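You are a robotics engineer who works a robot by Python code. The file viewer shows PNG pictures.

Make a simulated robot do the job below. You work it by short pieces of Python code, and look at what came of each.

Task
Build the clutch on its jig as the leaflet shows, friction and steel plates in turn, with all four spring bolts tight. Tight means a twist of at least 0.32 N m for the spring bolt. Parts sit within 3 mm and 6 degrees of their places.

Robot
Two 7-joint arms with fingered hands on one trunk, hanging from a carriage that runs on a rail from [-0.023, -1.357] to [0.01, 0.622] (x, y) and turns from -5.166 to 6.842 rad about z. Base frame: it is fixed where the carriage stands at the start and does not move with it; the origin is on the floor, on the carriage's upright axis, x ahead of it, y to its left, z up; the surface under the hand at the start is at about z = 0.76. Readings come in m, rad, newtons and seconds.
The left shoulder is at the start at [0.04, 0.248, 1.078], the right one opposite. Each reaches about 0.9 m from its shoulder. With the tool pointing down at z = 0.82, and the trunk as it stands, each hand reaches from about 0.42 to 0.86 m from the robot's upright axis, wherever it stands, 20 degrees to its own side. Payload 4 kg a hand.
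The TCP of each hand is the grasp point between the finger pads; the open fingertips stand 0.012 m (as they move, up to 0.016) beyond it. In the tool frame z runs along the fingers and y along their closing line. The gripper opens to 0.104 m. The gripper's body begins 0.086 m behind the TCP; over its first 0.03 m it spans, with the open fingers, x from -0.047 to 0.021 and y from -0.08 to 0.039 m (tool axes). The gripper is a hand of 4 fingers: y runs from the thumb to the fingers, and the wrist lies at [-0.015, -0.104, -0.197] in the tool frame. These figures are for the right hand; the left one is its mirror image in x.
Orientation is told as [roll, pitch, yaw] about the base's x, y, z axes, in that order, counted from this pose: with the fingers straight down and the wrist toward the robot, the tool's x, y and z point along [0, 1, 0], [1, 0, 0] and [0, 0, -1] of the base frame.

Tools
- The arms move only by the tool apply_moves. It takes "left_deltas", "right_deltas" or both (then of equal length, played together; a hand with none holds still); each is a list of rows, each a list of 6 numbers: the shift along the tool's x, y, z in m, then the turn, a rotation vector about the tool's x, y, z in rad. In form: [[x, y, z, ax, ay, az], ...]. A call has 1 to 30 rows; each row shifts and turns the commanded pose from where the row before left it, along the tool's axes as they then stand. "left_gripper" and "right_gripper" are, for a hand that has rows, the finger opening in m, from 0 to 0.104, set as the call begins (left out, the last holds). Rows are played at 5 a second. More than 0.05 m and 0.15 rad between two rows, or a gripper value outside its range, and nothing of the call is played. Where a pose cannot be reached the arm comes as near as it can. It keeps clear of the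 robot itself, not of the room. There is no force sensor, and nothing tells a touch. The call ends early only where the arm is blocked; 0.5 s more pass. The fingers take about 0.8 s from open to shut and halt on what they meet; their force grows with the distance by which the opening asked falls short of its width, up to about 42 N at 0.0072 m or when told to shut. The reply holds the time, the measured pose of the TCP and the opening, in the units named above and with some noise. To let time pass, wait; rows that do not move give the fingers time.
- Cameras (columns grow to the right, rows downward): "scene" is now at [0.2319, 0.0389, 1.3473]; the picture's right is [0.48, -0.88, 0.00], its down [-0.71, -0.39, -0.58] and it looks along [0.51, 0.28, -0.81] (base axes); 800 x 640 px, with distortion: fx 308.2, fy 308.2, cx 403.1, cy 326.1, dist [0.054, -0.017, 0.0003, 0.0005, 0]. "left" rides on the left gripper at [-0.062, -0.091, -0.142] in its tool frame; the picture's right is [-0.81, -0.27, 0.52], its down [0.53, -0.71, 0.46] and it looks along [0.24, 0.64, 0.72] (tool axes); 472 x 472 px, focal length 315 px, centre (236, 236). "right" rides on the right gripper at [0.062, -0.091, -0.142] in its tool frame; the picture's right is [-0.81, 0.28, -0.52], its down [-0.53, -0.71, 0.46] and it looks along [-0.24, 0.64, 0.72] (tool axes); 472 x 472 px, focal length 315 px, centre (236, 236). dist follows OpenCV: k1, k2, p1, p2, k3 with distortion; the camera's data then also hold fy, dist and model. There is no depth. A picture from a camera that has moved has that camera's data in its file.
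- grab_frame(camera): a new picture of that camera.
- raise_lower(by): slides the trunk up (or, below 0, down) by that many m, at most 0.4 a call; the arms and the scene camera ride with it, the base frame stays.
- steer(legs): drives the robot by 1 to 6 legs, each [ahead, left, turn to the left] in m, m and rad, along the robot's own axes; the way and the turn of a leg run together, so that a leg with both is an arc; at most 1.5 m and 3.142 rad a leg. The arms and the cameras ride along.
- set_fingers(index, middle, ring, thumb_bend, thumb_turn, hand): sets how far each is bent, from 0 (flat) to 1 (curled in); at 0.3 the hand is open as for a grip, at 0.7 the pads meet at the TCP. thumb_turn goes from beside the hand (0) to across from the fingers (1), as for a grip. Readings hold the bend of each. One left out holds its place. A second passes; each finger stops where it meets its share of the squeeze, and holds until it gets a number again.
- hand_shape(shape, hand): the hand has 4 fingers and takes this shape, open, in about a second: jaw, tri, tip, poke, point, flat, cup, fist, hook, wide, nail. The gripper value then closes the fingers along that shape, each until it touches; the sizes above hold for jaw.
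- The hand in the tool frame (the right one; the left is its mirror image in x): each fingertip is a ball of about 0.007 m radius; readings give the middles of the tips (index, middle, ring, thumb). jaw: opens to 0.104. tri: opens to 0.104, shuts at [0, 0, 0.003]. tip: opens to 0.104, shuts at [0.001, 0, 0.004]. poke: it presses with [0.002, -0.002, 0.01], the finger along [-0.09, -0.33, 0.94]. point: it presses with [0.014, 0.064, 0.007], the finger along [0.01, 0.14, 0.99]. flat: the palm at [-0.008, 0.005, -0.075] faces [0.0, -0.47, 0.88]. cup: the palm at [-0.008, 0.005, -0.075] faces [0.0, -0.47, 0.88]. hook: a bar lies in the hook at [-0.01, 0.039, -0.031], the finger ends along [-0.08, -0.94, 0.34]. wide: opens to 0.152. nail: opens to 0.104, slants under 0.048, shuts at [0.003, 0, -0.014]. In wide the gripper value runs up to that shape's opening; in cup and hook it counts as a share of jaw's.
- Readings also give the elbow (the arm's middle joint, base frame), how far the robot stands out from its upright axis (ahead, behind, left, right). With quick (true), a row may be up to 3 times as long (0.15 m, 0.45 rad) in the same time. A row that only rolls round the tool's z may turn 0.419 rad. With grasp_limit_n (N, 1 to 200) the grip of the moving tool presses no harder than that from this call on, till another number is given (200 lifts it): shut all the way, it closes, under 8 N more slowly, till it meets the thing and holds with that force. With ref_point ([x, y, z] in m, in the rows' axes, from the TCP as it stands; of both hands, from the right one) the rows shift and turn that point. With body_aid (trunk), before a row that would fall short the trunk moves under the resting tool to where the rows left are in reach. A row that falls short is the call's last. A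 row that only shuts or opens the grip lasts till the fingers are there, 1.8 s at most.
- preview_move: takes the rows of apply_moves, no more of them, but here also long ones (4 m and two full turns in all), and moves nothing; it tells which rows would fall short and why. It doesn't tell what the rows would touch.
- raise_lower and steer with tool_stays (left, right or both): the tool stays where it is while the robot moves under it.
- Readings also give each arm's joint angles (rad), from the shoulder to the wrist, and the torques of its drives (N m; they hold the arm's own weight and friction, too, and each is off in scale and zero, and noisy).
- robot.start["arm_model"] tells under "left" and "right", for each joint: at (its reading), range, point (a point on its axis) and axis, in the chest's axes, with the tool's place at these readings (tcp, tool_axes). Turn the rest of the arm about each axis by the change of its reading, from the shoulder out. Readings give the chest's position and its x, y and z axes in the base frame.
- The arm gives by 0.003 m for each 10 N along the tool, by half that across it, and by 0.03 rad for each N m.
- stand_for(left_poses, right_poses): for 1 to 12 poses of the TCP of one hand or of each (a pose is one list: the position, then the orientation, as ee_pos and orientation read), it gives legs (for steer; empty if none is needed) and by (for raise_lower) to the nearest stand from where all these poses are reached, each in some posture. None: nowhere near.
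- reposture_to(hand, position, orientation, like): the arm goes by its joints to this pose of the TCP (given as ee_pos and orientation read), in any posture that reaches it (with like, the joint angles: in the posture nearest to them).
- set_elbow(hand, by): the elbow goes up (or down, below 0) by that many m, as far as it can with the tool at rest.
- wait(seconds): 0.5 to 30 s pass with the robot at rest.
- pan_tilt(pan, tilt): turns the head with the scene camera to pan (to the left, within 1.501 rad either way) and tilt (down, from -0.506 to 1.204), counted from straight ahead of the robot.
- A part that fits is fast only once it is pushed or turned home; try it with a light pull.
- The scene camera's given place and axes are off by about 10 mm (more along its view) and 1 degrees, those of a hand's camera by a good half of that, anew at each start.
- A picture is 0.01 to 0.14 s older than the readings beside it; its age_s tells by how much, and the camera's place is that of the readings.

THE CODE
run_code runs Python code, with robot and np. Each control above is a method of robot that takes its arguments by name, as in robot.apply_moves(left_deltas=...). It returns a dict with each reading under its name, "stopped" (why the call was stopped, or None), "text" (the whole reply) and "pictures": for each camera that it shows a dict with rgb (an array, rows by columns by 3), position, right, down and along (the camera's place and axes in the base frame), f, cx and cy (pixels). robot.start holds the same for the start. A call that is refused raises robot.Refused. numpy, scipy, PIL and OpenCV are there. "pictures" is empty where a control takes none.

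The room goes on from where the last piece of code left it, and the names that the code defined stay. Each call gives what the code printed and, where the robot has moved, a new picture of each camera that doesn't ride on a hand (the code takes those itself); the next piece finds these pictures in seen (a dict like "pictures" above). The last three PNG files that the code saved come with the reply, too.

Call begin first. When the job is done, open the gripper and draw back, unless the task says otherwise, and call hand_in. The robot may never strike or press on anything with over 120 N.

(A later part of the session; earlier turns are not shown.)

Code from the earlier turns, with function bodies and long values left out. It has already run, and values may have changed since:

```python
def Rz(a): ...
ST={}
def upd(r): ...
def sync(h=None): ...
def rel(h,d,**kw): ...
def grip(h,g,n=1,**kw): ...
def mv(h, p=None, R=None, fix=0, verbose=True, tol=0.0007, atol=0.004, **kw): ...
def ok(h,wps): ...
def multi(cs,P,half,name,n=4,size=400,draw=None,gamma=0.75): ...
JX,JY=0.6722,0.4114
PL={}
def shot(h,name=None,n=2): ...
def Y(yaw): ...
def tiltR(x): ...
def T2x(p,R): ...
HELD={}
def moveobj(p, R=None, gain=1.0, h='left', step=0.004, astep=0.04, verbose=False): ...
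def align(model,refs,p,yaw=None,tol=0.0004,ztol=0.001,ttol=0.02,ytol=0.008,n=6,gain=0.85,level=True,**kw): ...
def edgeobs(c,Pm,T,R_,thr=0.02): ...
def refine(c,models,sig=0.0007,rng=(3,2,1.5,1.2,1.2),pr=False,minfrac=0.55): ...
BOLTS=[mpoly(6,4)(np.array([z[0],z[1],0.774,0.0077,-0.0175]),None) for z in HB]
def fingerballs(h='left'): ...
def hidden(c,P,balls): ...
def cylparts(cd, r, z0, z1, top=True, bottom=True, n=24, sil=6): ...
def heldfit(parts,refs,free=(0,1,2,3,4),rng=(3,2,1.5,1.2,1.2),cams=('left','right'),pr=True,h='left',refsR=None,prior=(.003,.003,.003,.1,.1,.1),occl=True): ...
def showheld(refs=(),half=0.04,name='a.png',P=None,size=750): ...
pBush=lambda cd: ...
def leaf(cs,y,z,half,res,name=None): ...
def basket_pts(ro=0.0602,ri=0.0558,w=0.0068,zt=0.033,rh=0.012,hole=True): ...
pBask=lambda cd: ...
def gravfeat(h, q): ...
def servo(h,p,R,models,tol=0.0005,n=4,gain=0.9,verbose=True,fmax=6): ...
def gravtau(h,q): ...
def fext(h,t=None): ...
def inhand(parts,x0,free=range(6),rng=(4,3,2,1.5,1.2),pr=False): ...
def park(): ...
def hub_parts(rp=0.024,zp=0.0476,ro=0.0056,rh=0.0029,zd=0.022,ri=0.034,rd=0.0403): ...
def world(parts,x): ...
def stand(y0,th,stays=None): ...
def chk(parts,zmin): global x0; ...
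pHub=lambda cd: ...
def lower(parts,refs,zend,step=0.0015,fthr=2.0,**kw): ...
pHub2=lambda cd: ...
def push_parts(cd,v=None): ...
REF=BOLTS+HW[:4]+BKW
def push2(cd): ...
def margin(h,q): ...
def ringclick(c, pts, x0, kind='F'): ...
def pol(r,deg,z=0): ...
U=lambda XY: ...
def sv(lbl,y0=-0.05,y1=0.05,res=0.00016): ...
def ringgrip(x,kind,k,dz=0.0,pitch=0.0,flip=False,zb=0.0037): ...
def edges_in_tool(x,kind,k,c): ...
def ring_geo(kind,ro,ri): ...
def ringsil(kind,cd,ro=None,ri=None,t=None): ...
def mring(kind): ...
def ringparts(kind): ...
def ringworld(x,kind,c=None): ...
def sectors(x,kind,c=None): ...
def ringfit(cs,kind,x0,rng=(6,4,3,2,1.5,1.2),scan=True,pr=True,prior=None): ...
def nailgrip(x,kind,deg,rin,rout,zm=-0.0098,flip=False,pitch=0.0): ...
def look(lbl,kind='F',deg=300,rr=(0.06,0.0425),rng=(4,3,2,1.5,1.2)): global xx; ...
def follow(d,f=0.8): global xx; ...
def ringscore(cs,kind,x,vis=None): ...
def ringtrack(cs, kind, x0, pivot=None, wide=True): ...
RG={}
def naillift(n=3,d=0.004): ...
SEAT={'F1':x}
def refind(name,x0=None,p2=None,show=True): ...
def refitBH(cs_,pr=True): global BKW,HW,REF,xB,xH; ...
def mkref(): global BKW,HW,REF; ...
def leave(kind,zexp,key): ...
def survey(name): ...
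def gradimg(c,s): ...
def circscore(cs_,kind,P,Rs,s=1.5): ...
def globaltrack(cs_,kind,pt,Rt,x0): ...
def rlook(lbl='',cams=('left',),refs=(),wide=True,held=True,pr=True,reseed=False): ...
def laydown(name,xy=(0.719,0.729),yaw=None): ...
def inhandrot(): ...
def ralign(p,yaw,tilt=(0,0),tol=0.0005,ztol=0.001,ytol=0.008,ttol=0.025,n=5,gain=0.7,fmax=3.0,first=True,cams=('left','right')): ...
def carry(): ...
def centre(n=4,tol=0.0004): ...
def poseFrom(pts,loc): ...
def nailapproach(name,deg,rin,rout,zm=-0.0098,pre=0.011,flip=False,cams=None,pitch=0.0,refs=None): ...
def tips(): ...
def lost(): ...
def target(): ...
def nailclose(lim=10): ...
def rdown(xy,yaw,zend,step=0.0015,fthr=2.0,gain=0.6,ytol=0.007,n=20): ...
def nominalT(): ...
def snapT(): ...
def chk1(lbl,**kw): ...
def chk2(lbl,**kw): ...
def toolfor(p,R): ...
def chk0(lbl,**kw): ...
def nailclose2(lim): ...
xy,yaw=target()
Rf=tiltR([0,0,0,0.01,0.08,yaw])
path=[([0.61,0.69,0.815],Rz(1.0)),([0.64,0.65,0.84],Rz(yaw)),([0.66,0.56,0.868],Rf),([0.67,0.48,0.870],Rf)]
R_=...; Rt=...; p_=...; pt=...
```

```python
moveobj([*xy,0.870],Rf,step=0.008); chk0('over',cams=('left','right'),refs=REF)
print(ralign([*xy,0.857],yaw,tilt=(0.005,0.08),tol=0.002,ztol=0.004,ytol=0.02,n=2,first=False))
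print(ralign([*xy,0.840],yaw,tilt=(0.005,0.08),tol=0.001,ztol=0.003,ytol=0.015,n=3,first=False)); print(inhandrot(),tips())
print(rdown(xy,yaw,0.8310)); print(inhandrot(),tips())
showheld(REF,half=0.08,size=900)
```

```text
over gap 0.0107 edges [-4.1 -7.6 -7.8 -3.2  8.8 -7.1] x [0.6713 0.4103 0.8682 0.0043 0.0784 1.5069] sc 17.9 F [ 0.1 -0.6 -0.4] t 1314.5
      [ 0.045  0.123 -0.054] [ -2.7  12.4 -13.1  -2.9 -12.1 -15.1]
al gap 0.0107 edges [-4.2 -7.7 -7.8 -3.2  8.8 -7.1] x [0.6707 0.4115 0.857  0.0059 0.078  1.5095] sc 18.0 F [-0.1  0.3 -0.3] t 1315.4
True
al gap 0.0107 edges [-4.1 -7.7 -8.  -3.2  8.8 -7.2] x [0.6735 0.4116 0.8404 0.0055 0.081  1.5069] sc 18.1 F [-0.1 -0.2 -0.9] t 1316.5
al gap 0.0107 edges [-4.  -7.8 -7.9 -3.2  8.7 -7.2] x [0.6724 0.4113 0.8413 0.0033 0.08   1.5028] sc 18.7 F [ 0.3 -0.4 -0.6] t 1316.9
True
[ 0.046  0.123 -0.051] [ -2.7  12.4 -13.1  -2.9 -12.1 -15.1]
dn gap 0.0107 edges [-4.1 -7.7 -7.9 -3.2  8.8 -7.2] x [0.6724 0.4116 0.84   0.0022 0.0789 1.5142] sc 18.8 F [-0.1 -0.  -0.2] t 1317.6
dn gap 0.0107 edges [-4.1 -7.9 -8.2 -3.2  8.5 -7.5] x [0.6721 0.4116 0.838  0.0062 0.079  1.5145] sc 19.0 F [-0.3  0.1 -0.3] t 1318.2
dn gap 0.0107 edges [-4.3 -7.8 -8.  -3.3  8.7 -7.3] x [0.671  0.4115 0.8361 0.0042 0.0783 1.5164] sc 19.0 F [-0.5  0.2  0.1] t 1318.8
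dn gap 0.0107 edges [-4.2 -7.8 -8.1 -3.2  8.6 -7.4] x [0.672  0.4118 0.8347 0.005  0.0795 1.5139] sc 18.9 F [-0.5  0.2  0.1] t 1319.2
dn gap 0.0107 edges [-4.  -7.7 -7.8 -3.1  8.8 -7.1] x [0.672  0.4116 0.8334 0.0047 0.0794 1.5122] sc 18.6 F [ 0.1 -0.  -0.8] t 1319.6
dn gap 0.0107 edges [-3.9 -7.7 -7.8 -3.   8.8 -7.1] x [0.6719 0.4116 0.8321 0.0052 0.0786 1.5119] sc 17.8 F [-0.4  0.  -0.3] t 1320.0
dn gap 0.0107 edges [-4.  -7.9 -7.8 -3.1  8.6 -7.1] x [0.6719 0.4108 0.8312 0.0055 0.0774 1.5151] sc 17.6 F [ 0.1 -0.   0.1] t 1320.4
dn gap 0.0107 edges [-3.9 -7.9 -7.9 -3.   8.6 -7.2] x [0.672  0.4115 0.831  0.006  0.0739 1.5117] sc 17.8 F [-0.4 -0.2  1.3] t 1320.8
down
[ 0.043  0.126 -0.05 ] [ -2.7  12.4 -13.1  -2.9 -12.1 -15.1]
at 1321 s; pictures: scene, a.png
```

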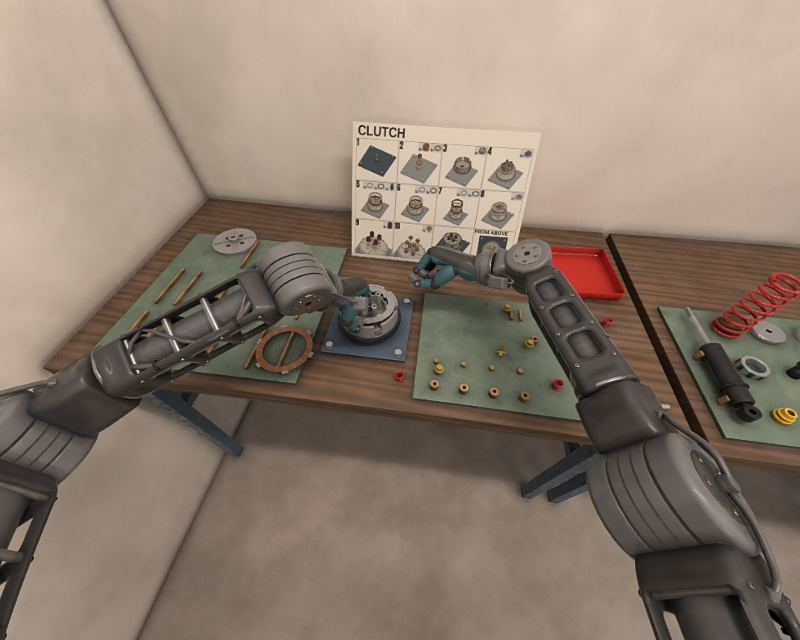

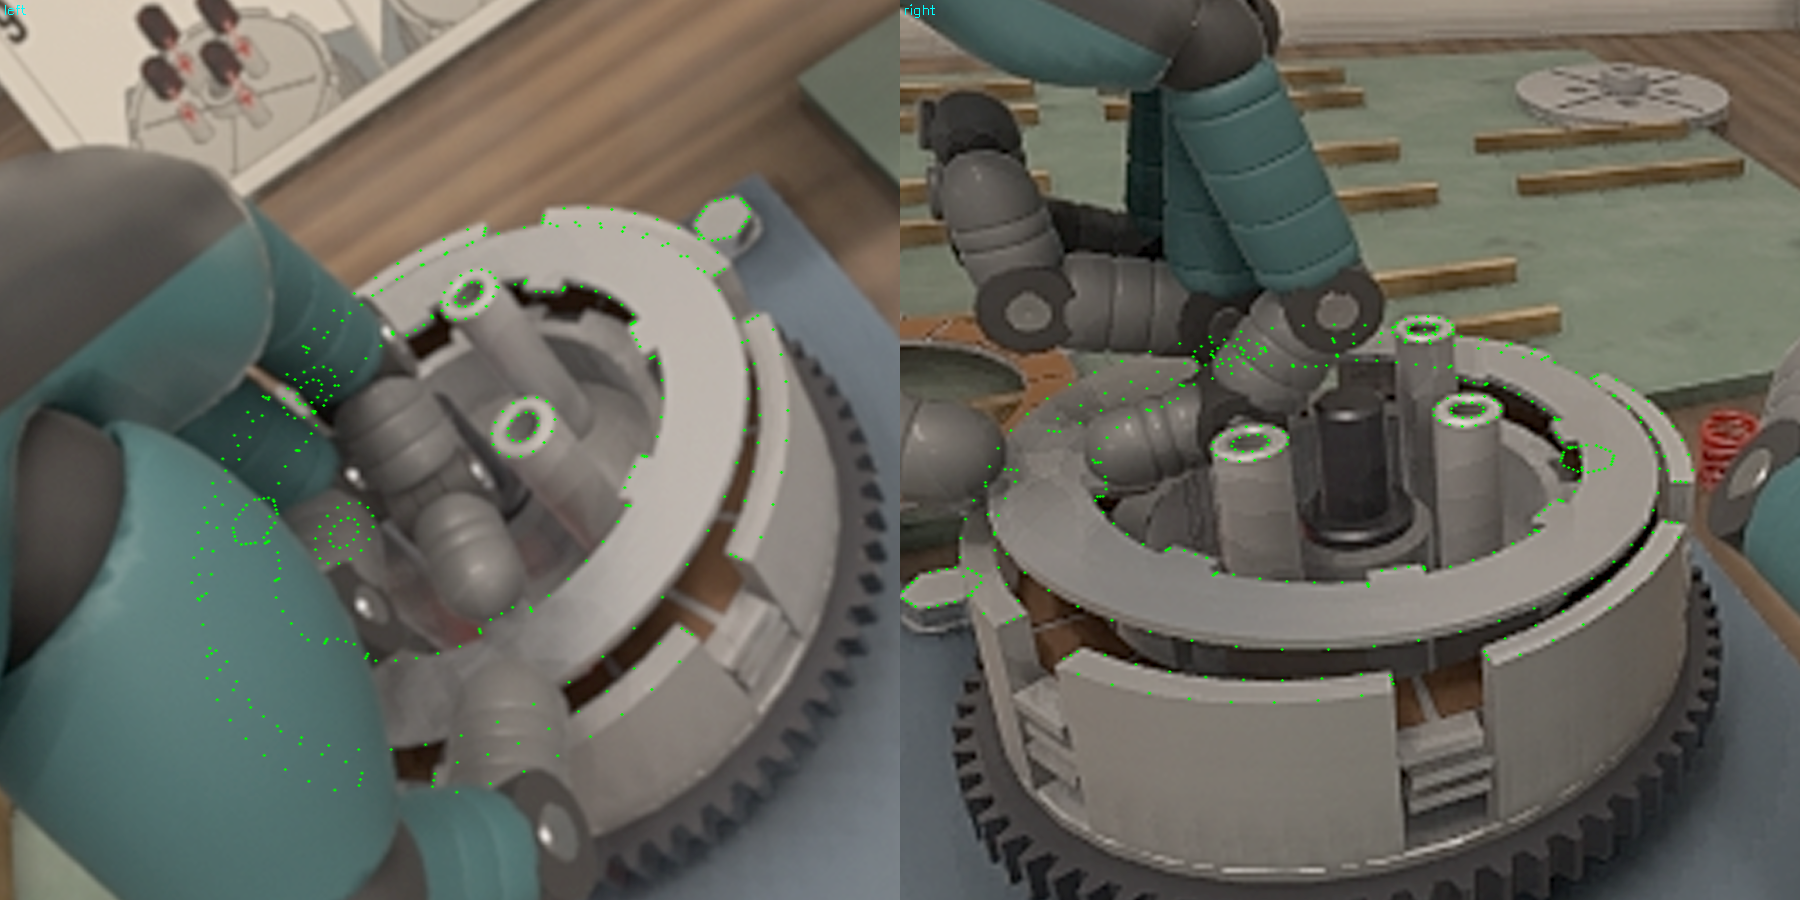

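```python
print(ralign([*xy,0.8312],yaw,tilt=(0.005,0.125),tol=0.0005,ztol=0.0008,ytol=0.01,n=4,first=False,fmax=3.5))
grip('left',0.0,n=2,verbose=False,grasp_limit_n=7); x=rlook('7',cams=('left','right'),refs=REF); print(inhandrot(),tips())
print(centre(n=3))
showheld(REF,half=0.08,size=900)
```

```text
al gap 0.0107 edges [-3.8 -7.7 -7.8 -2.9  8.7 -7.1] x [ 0.6726  0.4119  0.8307 -0.0005  0.1339  1.51  ] sc 17.8 F [0.2 0.  0.2] t 1321.6
al gap 0.0107 edges [-3.8 -7.8 -7.8 -2.9  8.7 -7.1] x [ 0.6723  0.4119  0.8308 -0.0008  0.1333  1.5095] sc 17.8 F [-0.4 -0.   0.1] t 1321.8
True
7 gap 0.01 edges [-3.8 -8.1 -7.8 -3.   8.3 -7.2] x [ 0.6722  0.4116  0.8313 -0.0012  0.129   1.5073] sc 18.1 F [ 0.2  0.  -0.2] t 1322.5
[ 0.041  0.124 -0.046] [ -4.1  11.9 -13.1  -3.  -12.5 -15.5]
True
at 1323 s; pictures: scene, a.png
```

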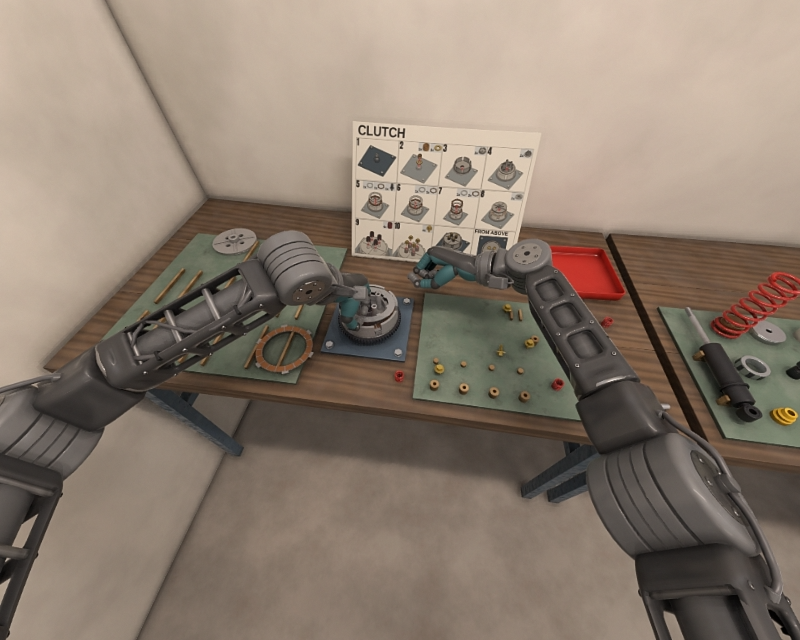

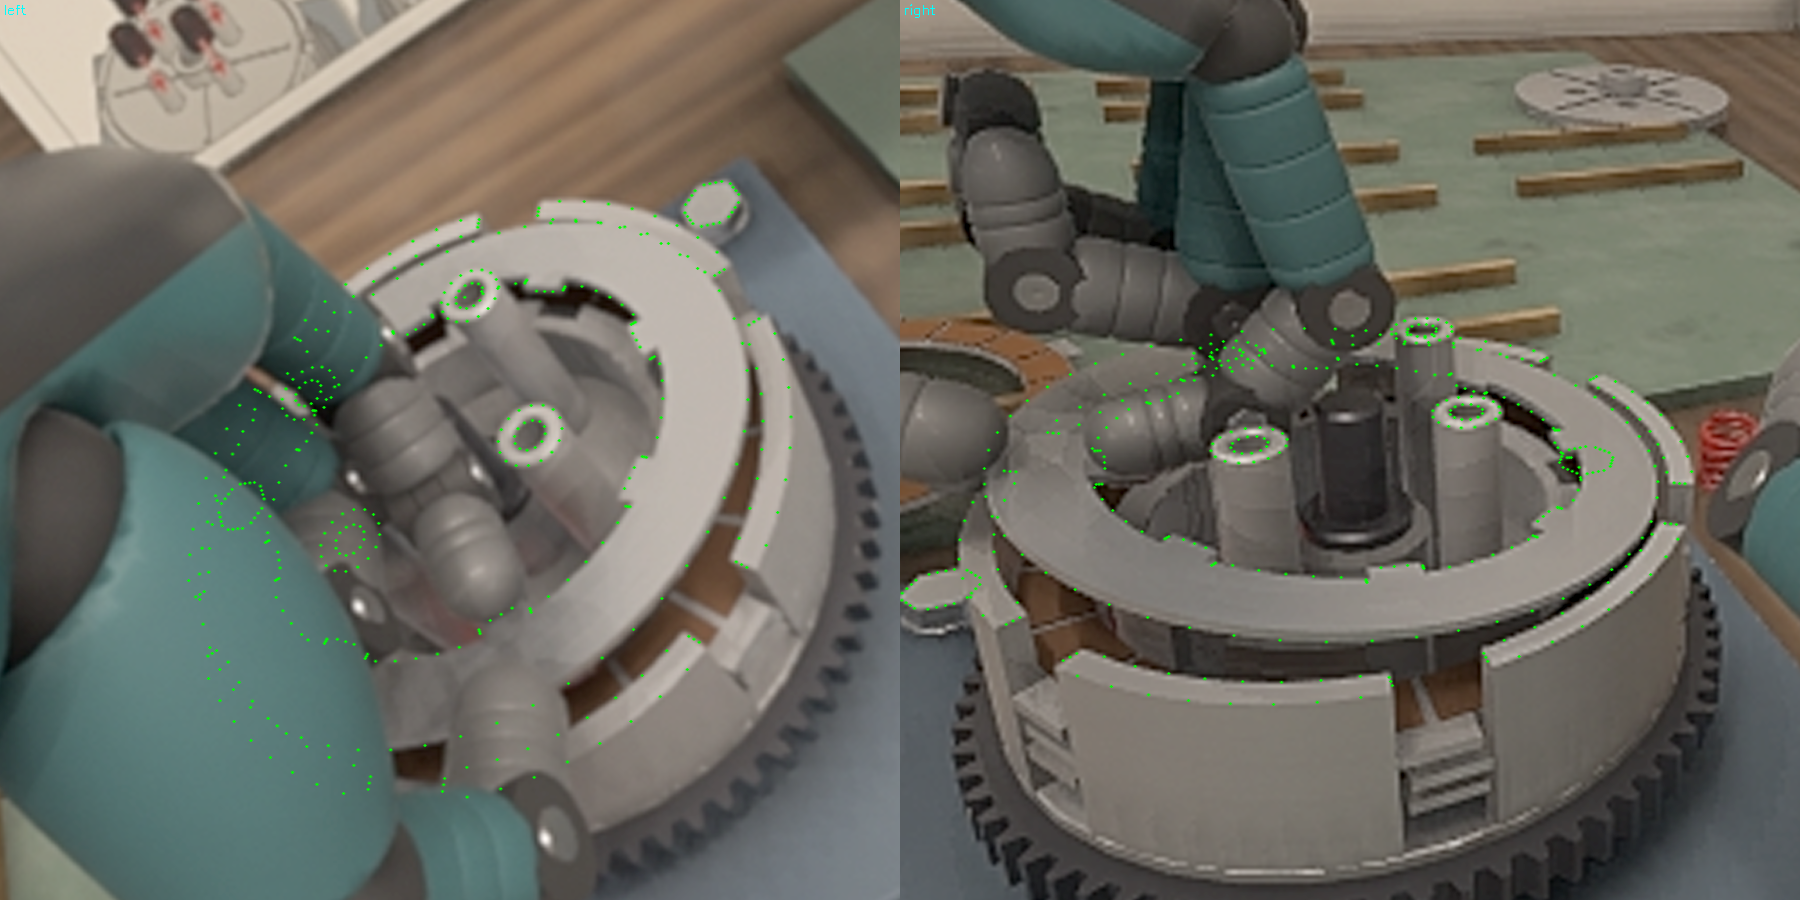

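```python
grip('left',0.021,n=2,grasp_limit_n=5); RG['shut']=False; print(fext('left'))
a,b=[refine(shot(k),REF) for k in('left','right')]
multi([('L',a),('R',b)],[JX,JY,0.82],0.075,'a.png',n=2,size=900)
```

```text
left p [0.6254 0.4157 0.8294] o [-0.138  0.083 -0.107] gap 0.0209 err mm [ 0.2 -1.2  1. ] mrad [-0. -1.  0.] t 1324.0
[-0.067  -0.2381  0.2391]
at 1324 s; pictures: scene, a.png
```

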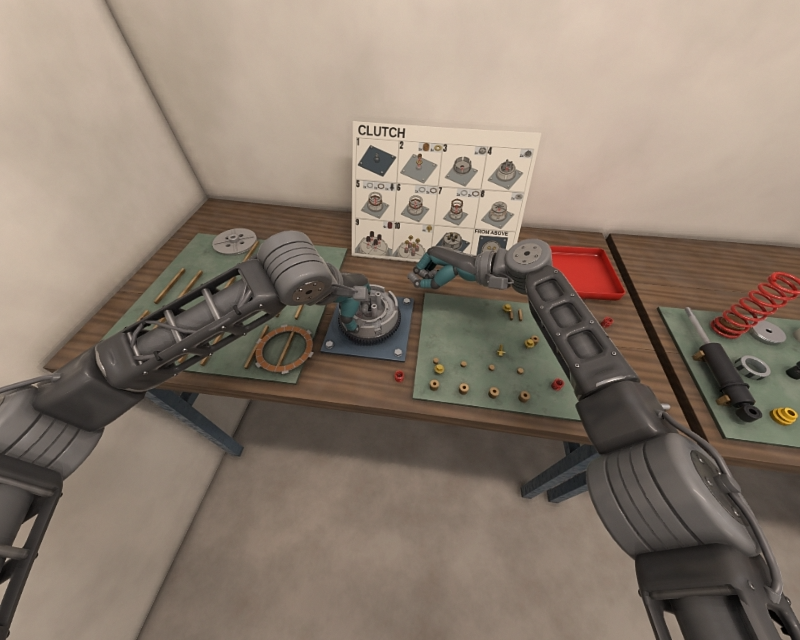

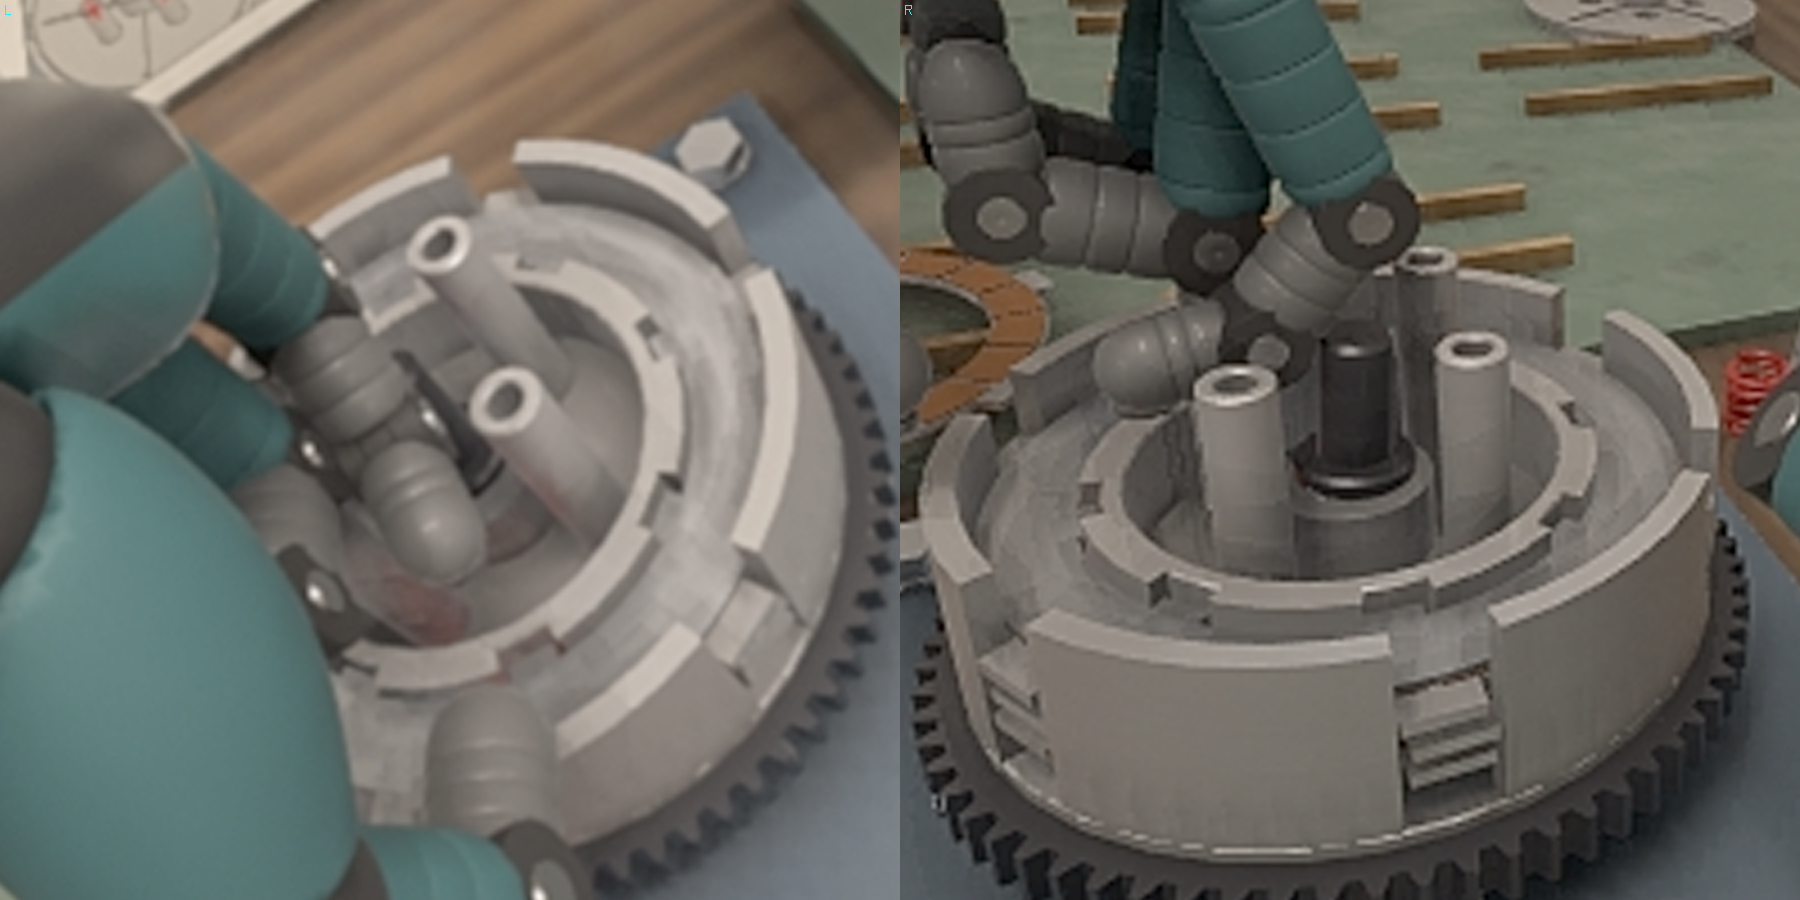

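```python
leave('S',0.8144,'S3'); print(SEAT['S3'])
mv('left',[0.58,0.53,0.90],Y(0.0),verbose=False)
vs=survey('F4')
mv('left',[0.575,0.63,0.86],Y(-1.5),verbose=False); vs.append(shot('left'))
vs=[refine(c,BOLTS) for c in vs]
PL['F4']=ringfit(vs,'F',PL['F4'],scan=False,rng=(3,2,1.5))
multi([(i,v) for i,v in enumerate(vs)],PL['F4'][:3],0.09,'a.png',n=3,size=660,draw=[ringworld(PL['F4'],'F',vs[0])[0]])
```

```text
fit [ 0.6728  0.4117  0.7924 -0.0012  0.0002  1.5379] n 252 med 0.31
fit [ 0.6722  0.4115  0.7976  0.0008 -0.0012 -0.0681] n 398 med 0.3
fit [ 0.6719  0.4118  0.8148 -0.0077 -0.0002 -0.0782] n 230 med 0.38
[ 0.6719  0.4118  0.8148 -0.0077 -0.0002 -0.0782]
fit [ 0.5781  0.5686  0.7785 -0.0011  0.0031  1.4098] n 271 med 0.31
fit [ 0.5787  0.5691  0.7782 -0.0029  0.0008  1.408 ] n 408 med 0.26
at 1333 s; pictures: scene, b.png, a.png
```

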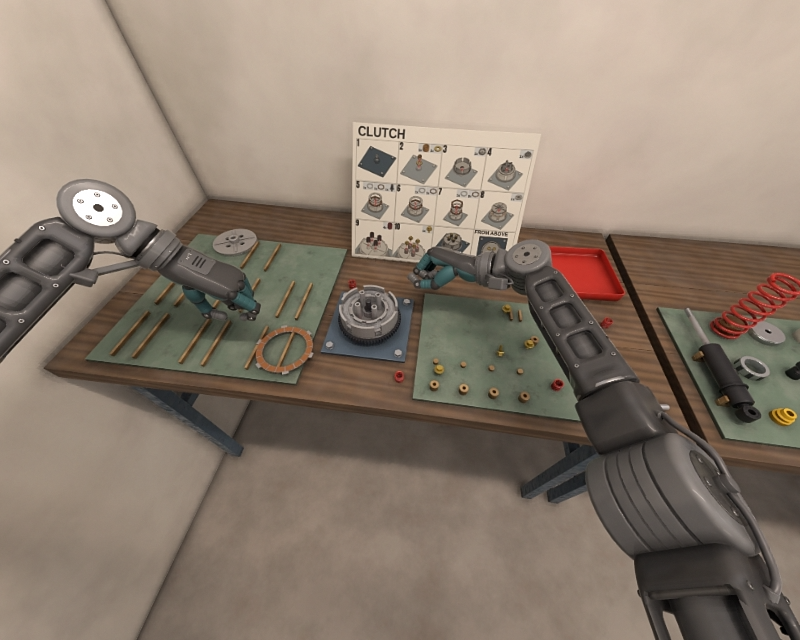

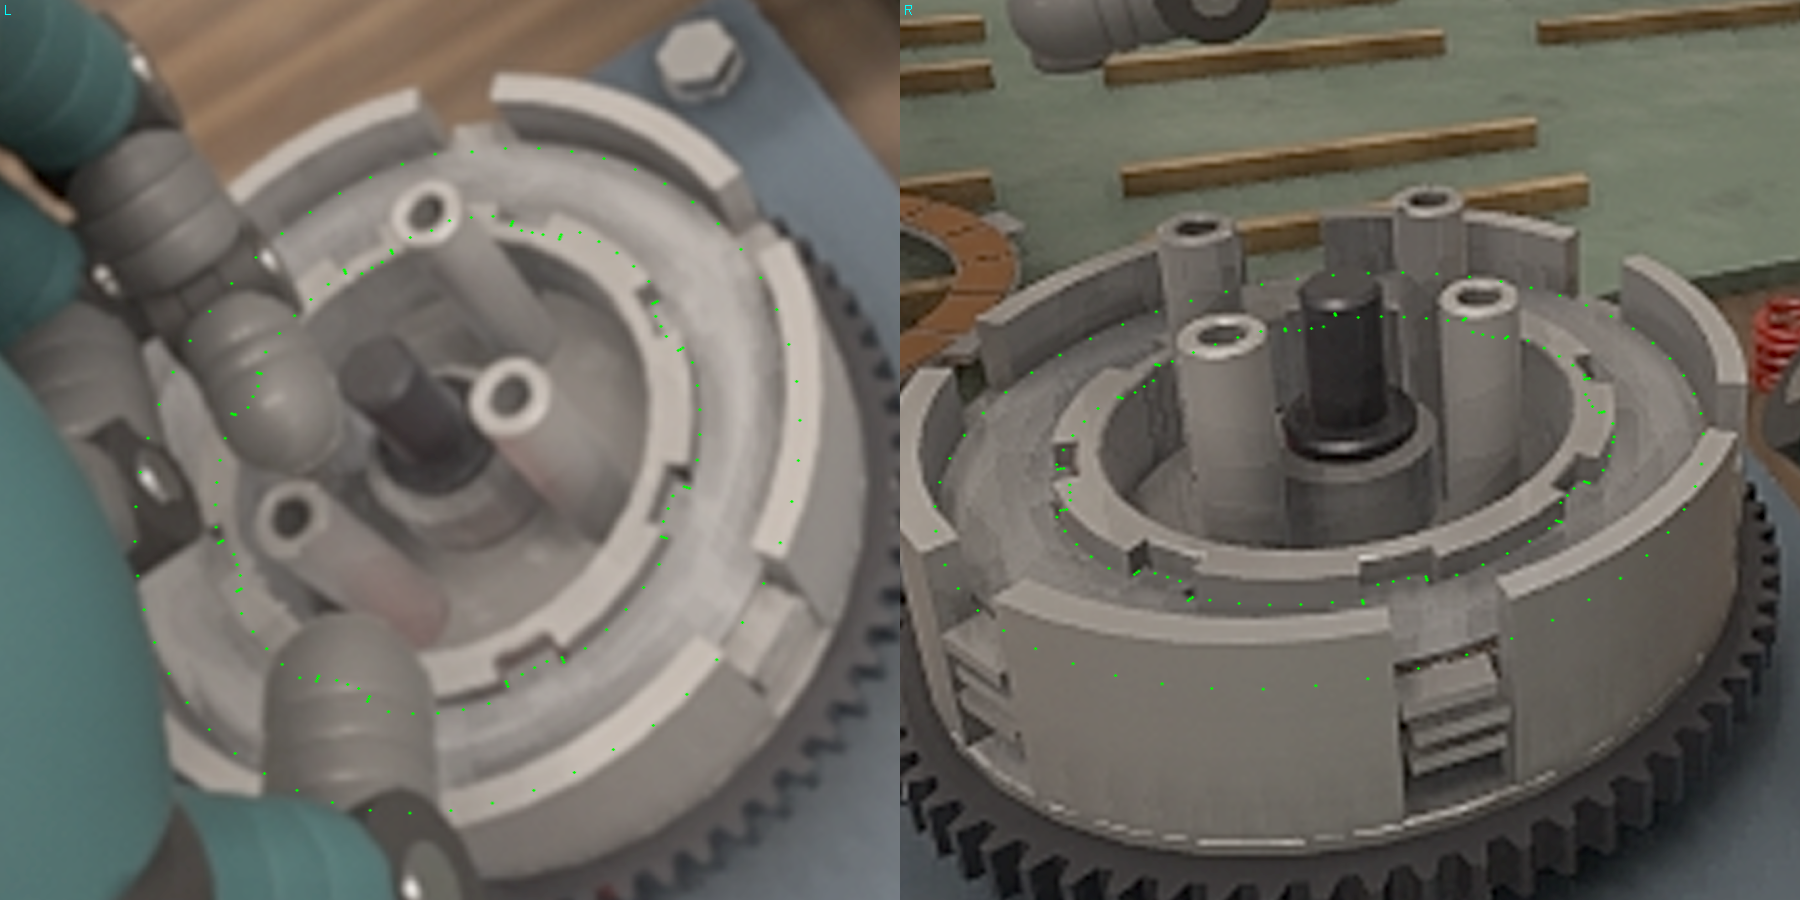

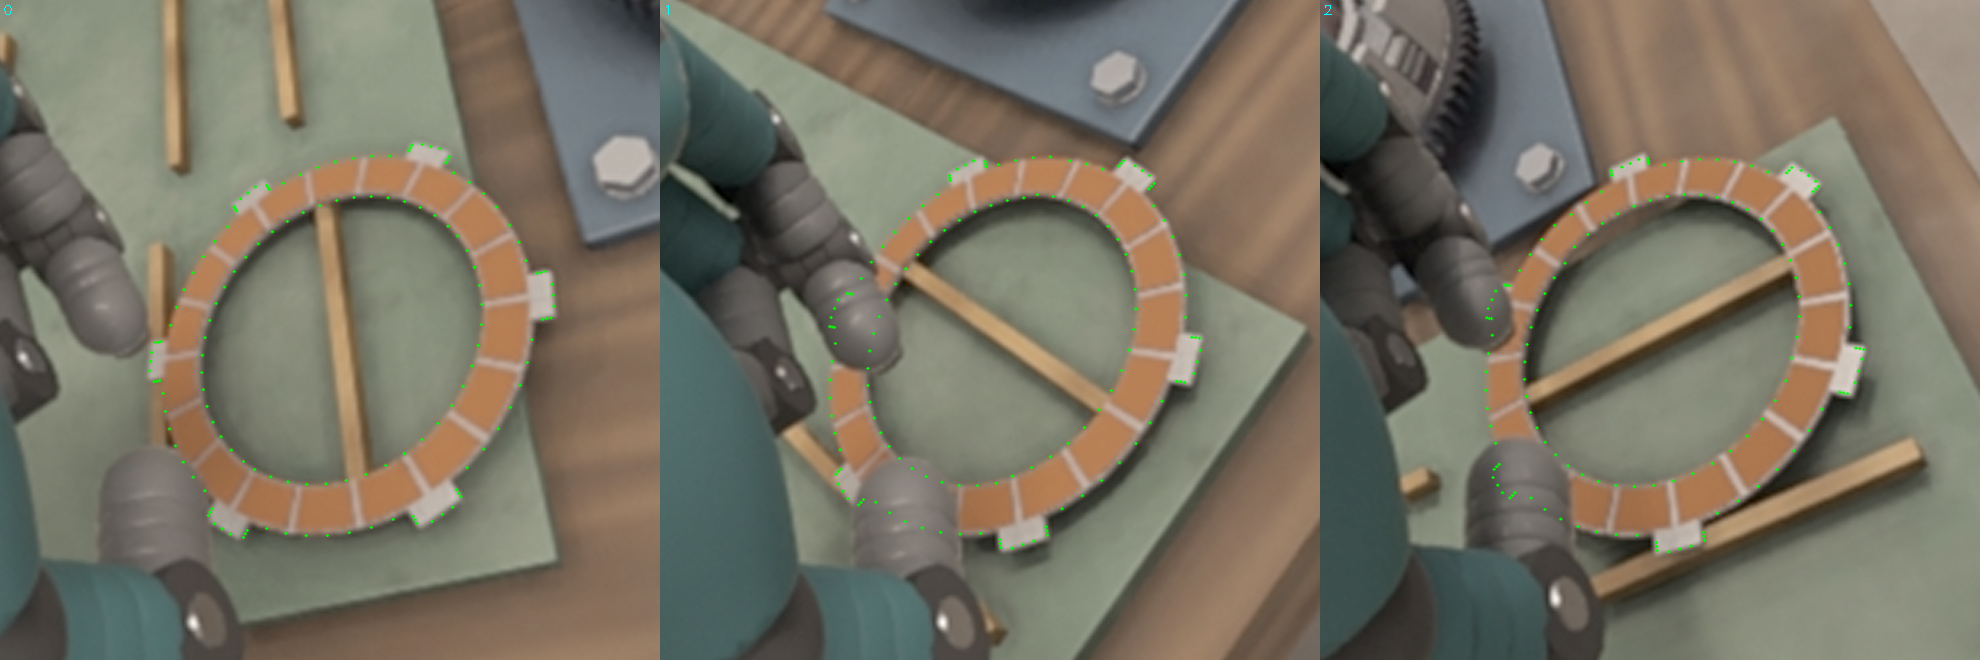

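```python
RG['flip']=False
mv('left',[0.55,0.61,0.85],Y(-0.7),verbose=False)
nailapproach('F4',60,0.0425,0.060,cams=vs,zm=-0.0102)
nailclose2(7); sync('left')
for d in (0.004,0.011):
    rel('left',[0,0,d],step=0.004,verbose=False); chk0('lift')
for i in range(3): upd(robot.wait(seconds=2)); chk0('wait')
showheld(half=0.07,size=900)
```

```text
fit [ 0.5786  0.5692  0.7782 -0.0026  0.0017  1.4101] n 654 med 0.31
[0.5407 0.603  0.7672] [-0.0031 -0.0003 -0.6843]
servo err [-0.3  0.3 -0.1]
open gap 0.0293 edges [ -2.3  -9.1 -10.2  -2.2   8.4 -10.3] x [ 0.5775  0.5686  0.7785 -0.0068  0.0012  1.4116] sc 8.3 F [-0.8  0.2  0.8] t 1338.8
0.0200 gap 0.0186 edges [ -2.4  -9.  -10.   -2.3   8.5 -10.1] x [ 0.5776  0.5686  0.7784 -0.005  -0.0007  1.4125] sc 8.1 F [ 0.1 -0.2 -0.2] t 1340.4
      [-0.006 -0.002 -0.006] [ -3.4  15.9 -14.2  -3.9 -16.7 -16.3]
0.0150 gap 0.0152 edges [ -2.5  -8.7  -9.9  -2.4   8.8 -10.1] x [ 0.5779  0.5684  0.7785 -0.0142  0.0013  1.4148] sc 8.3 F [-0.1 -0.1  0.1] t 1341.3
      [-0.01  -0.009 -0.008] [ -3.5  15.5 -14.4  -2.6 -14.3 -14.7]
0.0110 gap 0.0121 edges [-2.4 -7.5 -8.3 -2.6 10.  -8.9] x [ 0.578   0.5668  0.7785 -0.0306 -0.0137  1.3915] sc 8.2 F [0.1 0.  0.5] t 1342.2
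      [-0.032 -0.012  0.015] [ -2.6  13.1 -14.4  -3.4 -12.6 -15.8]
0.0070 gap 0.0105 edges [-2.5 -8.1 -8.2 -2.7  9.4 -9. ] x [ 0.5786  0.5682  0.7793 -0.0355 -0.0293  1.397 ] sc 8.2 F [-0.  -0.   0.9] t 1342.7
      [-0.047 -0.006  0.01 ] [ -3.6  12.3 -12.8  -2.9 -14.1 -14.9]
0.0000 gap 0.0104 edges [-1.5 -8.  -6.5 -2.9  9.2 -9.3] x [ 0.5757  0.5663  0.7842 -0.1161 -0.1114  1.3309] sc 8.2 F [-0.1  0.1  0.3] t 1343.3
      [-0.163 -0.01   0.076] [ -2.8  12.3 -14.1  -2.2 -13.2 -14.9]
lift gap 0.0096 edges [-1.2 -7.3 -5.3 -2.4 10.1 -6.9] x [ 0.5766  0.5658  0.783  -0.0201 -0.1098  1.3413] sc 8.1 F [ 0.8 -0.2 -0.8] t 1343.8
      [-0.098  0.059  0.066] [ -2.7  11.5 -12.6  -2.2 -13.2 -14.9]
lift gap 0.0095 edges [-1.1 -6.9 -5.2 -2.3 10.5 -6.4] x [ 0.5779  0.5652  0.7909  0.0588 -0.1422  1.3451] sc 8.3 F [ 0.6 -0.2 -0.9] t 1344.7
      [-0.07   0.141  0.063] [ -2.7  11.5 -12.6  -3.1 -12.8 -14.5]
wait* gap 0.0095 edges [-1.1 -6.9 -5.1 -2.2 10.6 -6.2] x [ 0.5781  0.5652  0.7908  0.0581 -0.1436  1.3446] sc 8.2 F [ 0.3 -0.2 -0.5] t 1346.7
      [-0.072  0.14   0.063] [ -2.7  11.5 -12.6  -3.1 -12.8 -14.5]
wait gap 0.0095 edges [-1.  -6.8 -5.2 -2.2 10.6 -6.3] x [ 0.5781  0.5652  0.7908  0.0601 -0.1433  1.3438] sc 8.2 F [ 0.2 -0.  -0.4] t 1348.7
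      [-0.07   0.141  0.064] [ -2.7  11.5 -12.6  -3.1 -12.8 -14.5]
wait gap 0.0095 edges [-1.  -6.7 -4.9 -2.2 10.7 -6.1] x [ 0.5782  0.5651  0.7907  0.0588 -0.1453  1.3447] sc 8.2 F [-0.  -0.1 -0.5] t 1350.7
      [-0.073  0.142  0.063] [ -2.7  11.5 -12.6  -3.1 -12.8 -14.5]
at 1351 s; pictures: scene, a.png
```

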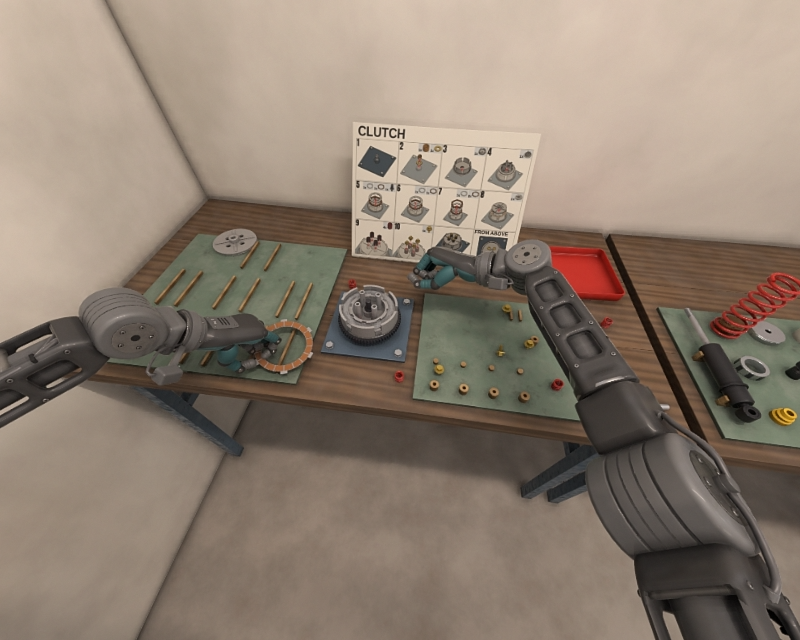

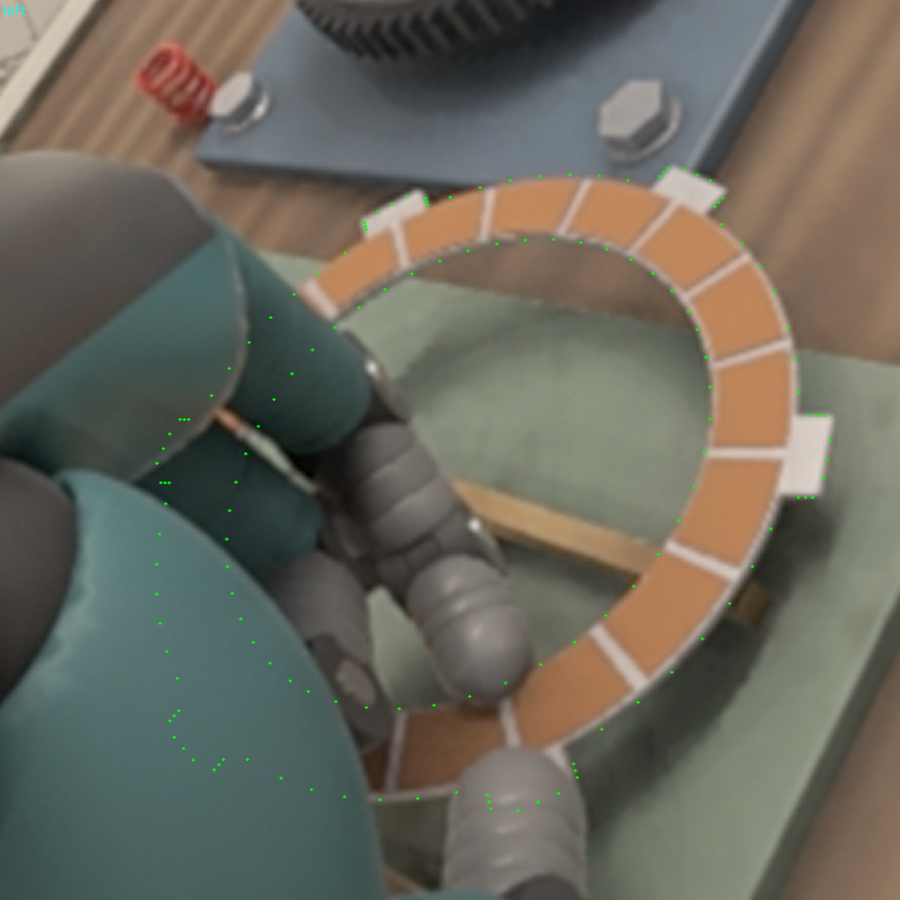

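```python
RG['side']='B'; xy,yaw=target(); print(xy,yaw)
def resnap():
    snapT(); p_,R_=HELD['T']; pt,Rt=HELD['cs'][0]['tool']; HELD['x']=T2x(pt+Rt@p_,Rt@R_)
resnap()
Rf=tiltR([0,0,0,0.12,0,yaw])
path=[([0.585,0.575,0.815],Rz(1.3)),([0.61,0.585,0.84],tiltR([0,0,0,0.05,0,0.9])),([0.645,0.55,0.872],Rf),([0.665,0.47,0.872],Rf)]
print(ok('left',[toolfor(p,R) for p,R in path]+[toolfor([*xy,0.872],Rf),toolfor([*xy,0.83],Rf)]))
for i,(p,R) in enumerate(path):
    moveobj(p,R,step=0.009,astep=0.045); chk0('carry',**(dict(cams=('left','right')) if i>1 else {}))
    if ST['left_finger_gap']<0.007: raise RuntimeError('lost')
    if i<2: resnap()
chk0('2',cams=('left','right'),refs=REF); showheld(REF,half=0.10,size=900)
```

```text
[0.6728 0.4117] 0.49074832329178797
True
carry gap 0.0095 edges [-1.9 -6.3 -6.4 -2.9 11.1 -7.2] x [ 0.5893  0.5747  0.8153  0.0436 -0.0149  1.3062] sc 7.6 F [-0.4  0.  -0.2] t 1351.9
      [-0.051  0.182  0.052] [ -2.7  11.5 -12.6  -3.1 -12.8 -14.5]
carry* gap 0.0112 edges [-2.  -6.  -3.2 -3.  11.1 -6.7] x [ 0.6097  0.5827  0.8433 -0.1064 -0.0253  0.9216] sc 7.7 F [ 0.3 -0.  -0.9] t 1354.4
      [-0.202  0.144  0.043] [ -4.2  11.5 -14.   -3.1 -12.8 -14.5]
carry* gap 0.0099 edges [-1.9 -7.4 -7.1 -2.6 10.1 -8.2] x [ 0.6446  0.5511  0.8649  0.2592 -0.0253  0.4848] sc 15.9 F [-0.5 -0.1 -0.1] t 1357.0
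      [-0.065  0.172  0.037] [ -3.2  11.9 -12.7  -3.1 -12.8 -14.5]
carry gap 0.0099 edges [-2.  -8.2 -6.9 -2.6  9.2 -8.2] x [ 0.6651  0.4687  0.8727  0.107  -0.0028  0.4977] sc 15.5 F [-0.5  0.2 -0. ] t 1359.4
      [-0.075  0.173  0.028] [ -3.2  11.9 -12.7  -3.1 -12.8 -14.5]
2 gap 0.0099 edges [-2.  -7.7 -7.1 -2.8  9.7 -8.2] x [0.666  0.4688 0.8717 0.1161 0.0042 0.4857] sc 17.5 F [-0.5  0.2 -0. ] t 1359.4
      [-0.065  0.166  0.04 ] [ -3.2  11.9 -12.7  -3.1 -12.8 -14.5]
at 1359 s; pictures: scene, a.png
```

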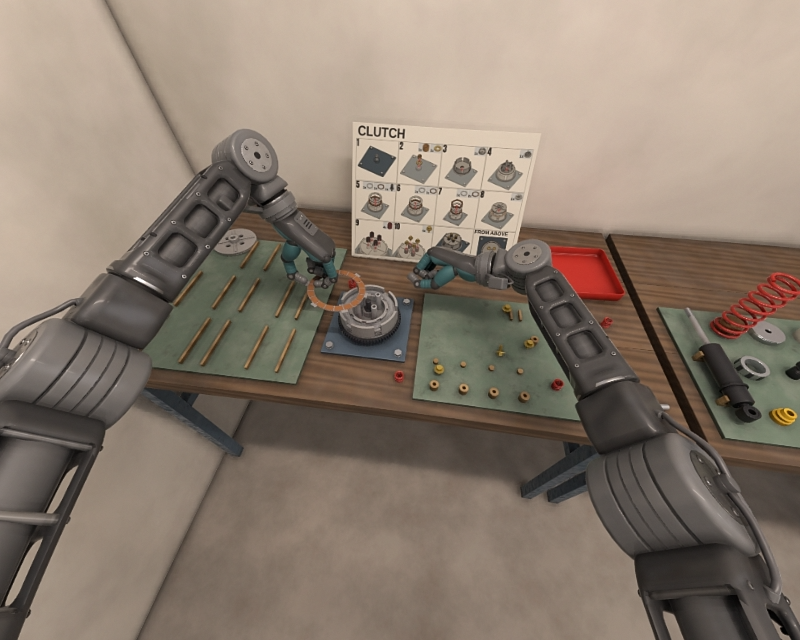

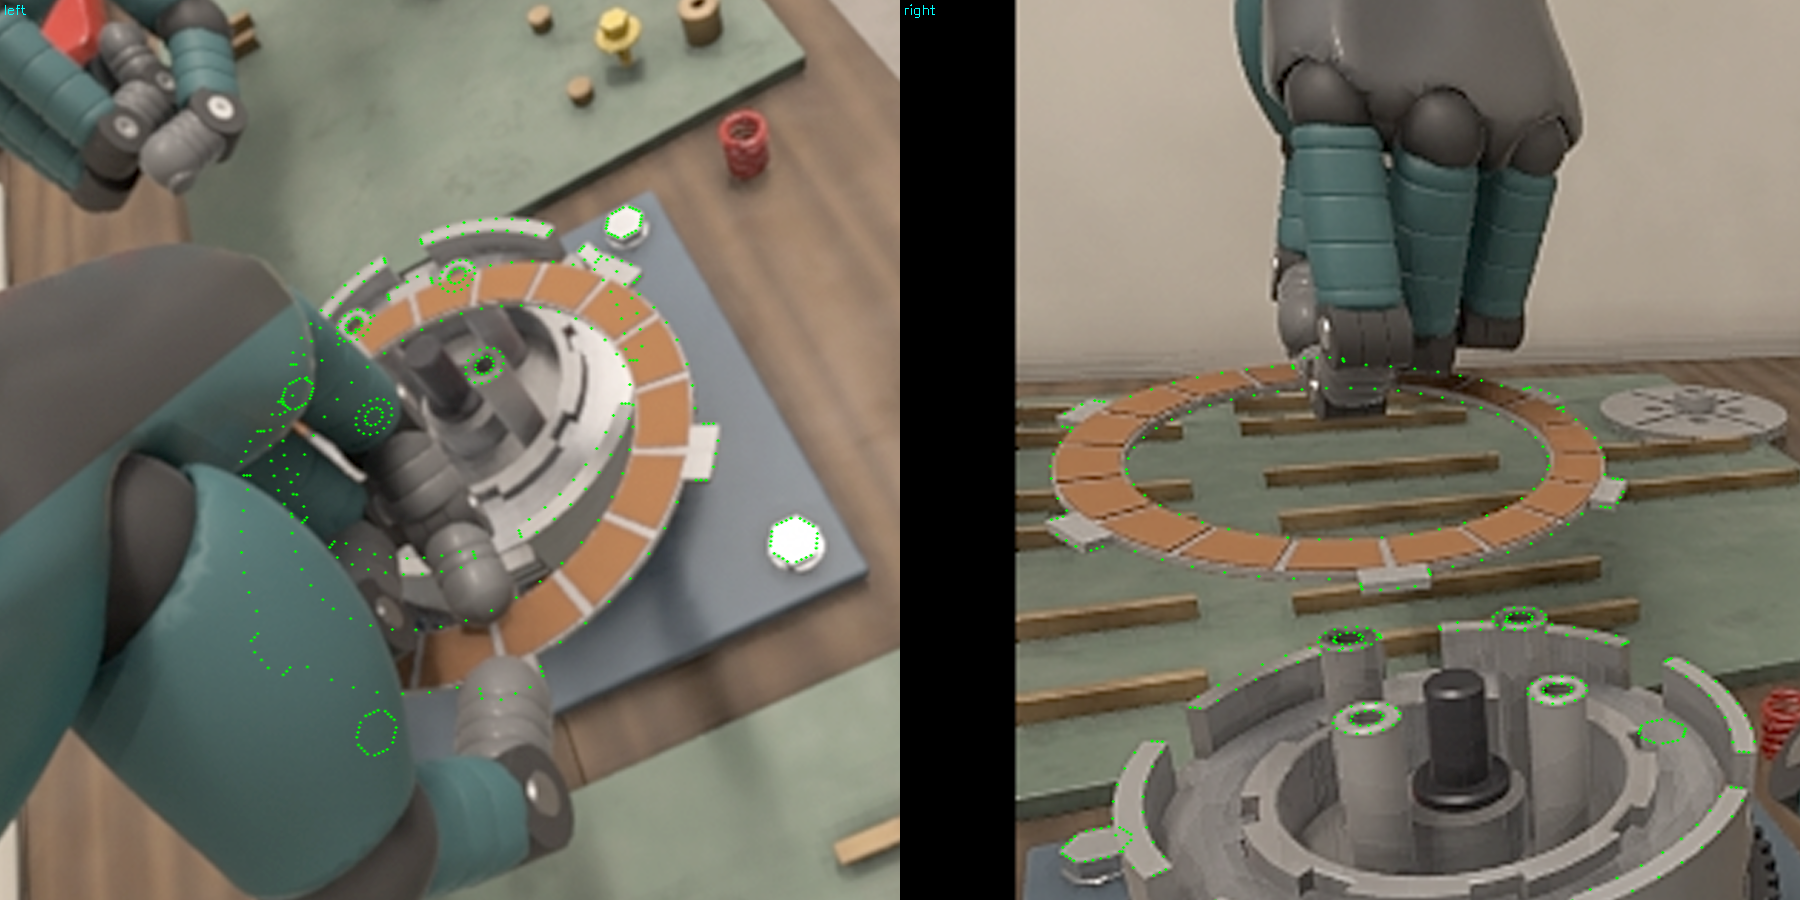

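```python
moveobj([*xy,0.870],Rf,step=0.008); chk0('over',cams=('left','right'),refs=REF)
print(ralign([*xy,0.855],yaw,tilt=(0.13,0),tol=0.002,ztol=0.004,ytol=0.02,n=2,first=False))
print(ralign([*xy,0.841],yaw,tilt=(0.13,0),tol=0.001,ztol=0.003,ytol=0.015,n=3,first=False)); print(inhandrot(),tips())
for l in (5,3.5):
    grip('left',0.0,n=2,verbose=False,grasp_limit_n=l); x=rlook('%.1f'%l,cams=('left','right'),refs=REF); print(inhandrot(),tips())
print(ralign([*xy,0.839],yaw,tilt=(0.14,0),tol=0.0007,ztol=0.002,ytol=0.01,n=3,first=False))
print(rdown(xy,yaw,0.8338,step=0.0012,n=10)); okc=centre(n=3); print(okc,inhandrot())
showheld(REF,half=0.08,size=900)
```

```text
over gap 0.0102 edges [-1.4 -8.4 -6.9 -2.6  9.  -8.7] x [ 0.6708  0.4142  0.8748  0.0744 -0.0011  0.4713] sc 16.2 F [-0.6 -0.  -0.6] t 1361.4
      [-0.11  0.17  0.06] [ -3.3  12.3 -14.5  -2.9 -14.1 -14.9]
al gap 0.0102 edges [-1.9 -8.3 -7.8 -3.   9.  -9.5] x [ 0.6727  0.4113  0.8532  0.1336 -0.0042  0.4963] sc 17.1 F [-0.5  0.2  0.3] t 1362.5
True
al gap 0.0102 edges [-1.8 -8.4 -7.8 -3.   9.  -9.5] x [ 0.6737  0.4114  0.8409  0.1426 -0.0028  0.4961] sc 17.0 F [-0.4  0.3 -0.4] t 1363.4
al gap 0.0102 edges [-1.7 -8.1 -7.6 -2.9  9.2 -9.3] x [ 0.6727  0.4125  0.841   0.1413 -0.0044  0.496 ] sc 16.3 F [-0.1  0.5  0.1] t 1363.9
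True
[-0.104  0.173  0.057] [ -3.3  12.3 -14.5  -2.9 -14.1 -14.9]
5.0 gap 0.0102 edges [-1.8 -8.  -7.5 -2.9  9.4 -9.2] x [ 0.6726  0.4123  0.8409  0.1406 -0.0042  0.4967] sc 16.4 F [-0.2  0.3  0. ] t 1364.4
[-0.104  0.174  0.056] [ -3.3  12.3 -14.5  -2.9 -14.1 -14.9]
3.5 gap 0.0102 edges [-1.8 -8.1 -7.5 -2.9  9.3 -9.2] x [ 0.6726  0.4122  0.841   0.1406 -0.0042  0.4965] sc 16.2 F [ 0.   0.4 -0.1] t 1364.9
[-0.104  0.173  0.056] [ -3.3  12.3 -14.5  -2.9 -14.1 -14.9]
True
dn gap 0.0102 edges [-1.7 -8.3 -7.9 -2.9  9.1 -9.6] x [ 0.6727  0.4121  0.8399  0.142  -0.0023  0.4951] sc 16.9 F [-0.4  0.  -0.1] t 1365.4
dn gap 0.0102 edges [-1.7 -8.2 -7.9 -2.9  9.1 -9.6] x [ 0.6727  0.4111  0.8384  0.1409 -0.0056  0.494 ] sc 16.7 F [-0.4  0.2  0.1] t 1366.0
dn gap 0.0102 edges [-2.  -8.3 -7.7 -3.1  9.1 -9.2] x [ 0.6733  0.4124  0.836   0.1557 -0.0067  0.4969] sc 17.0 F [-0.4  0.4  0.5] t 1366.8
dn gap 0.0102 edges [-1.5 -8.  -8.4 -2.7  9.4 -9.7] x [ 0.6724  0.4113  0.8349  0.1608 -0.0046  0.4902] sc 16.4 F [0.3 0.4 0.5] t 1367.3
dn gap 0.0102 edges [-1.6 -8.1 -8.1 -2.8  9.3 -9.5] x [ 0.6727  0.4115  0.8347  0.1564 -0.0044  0.4924] sc 16.5 F [-0.2  0.3  2. ] t 1367.7
force
True [-0.087  0.174  0.059]
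at 1368 s; pictures: scene, a.png
```

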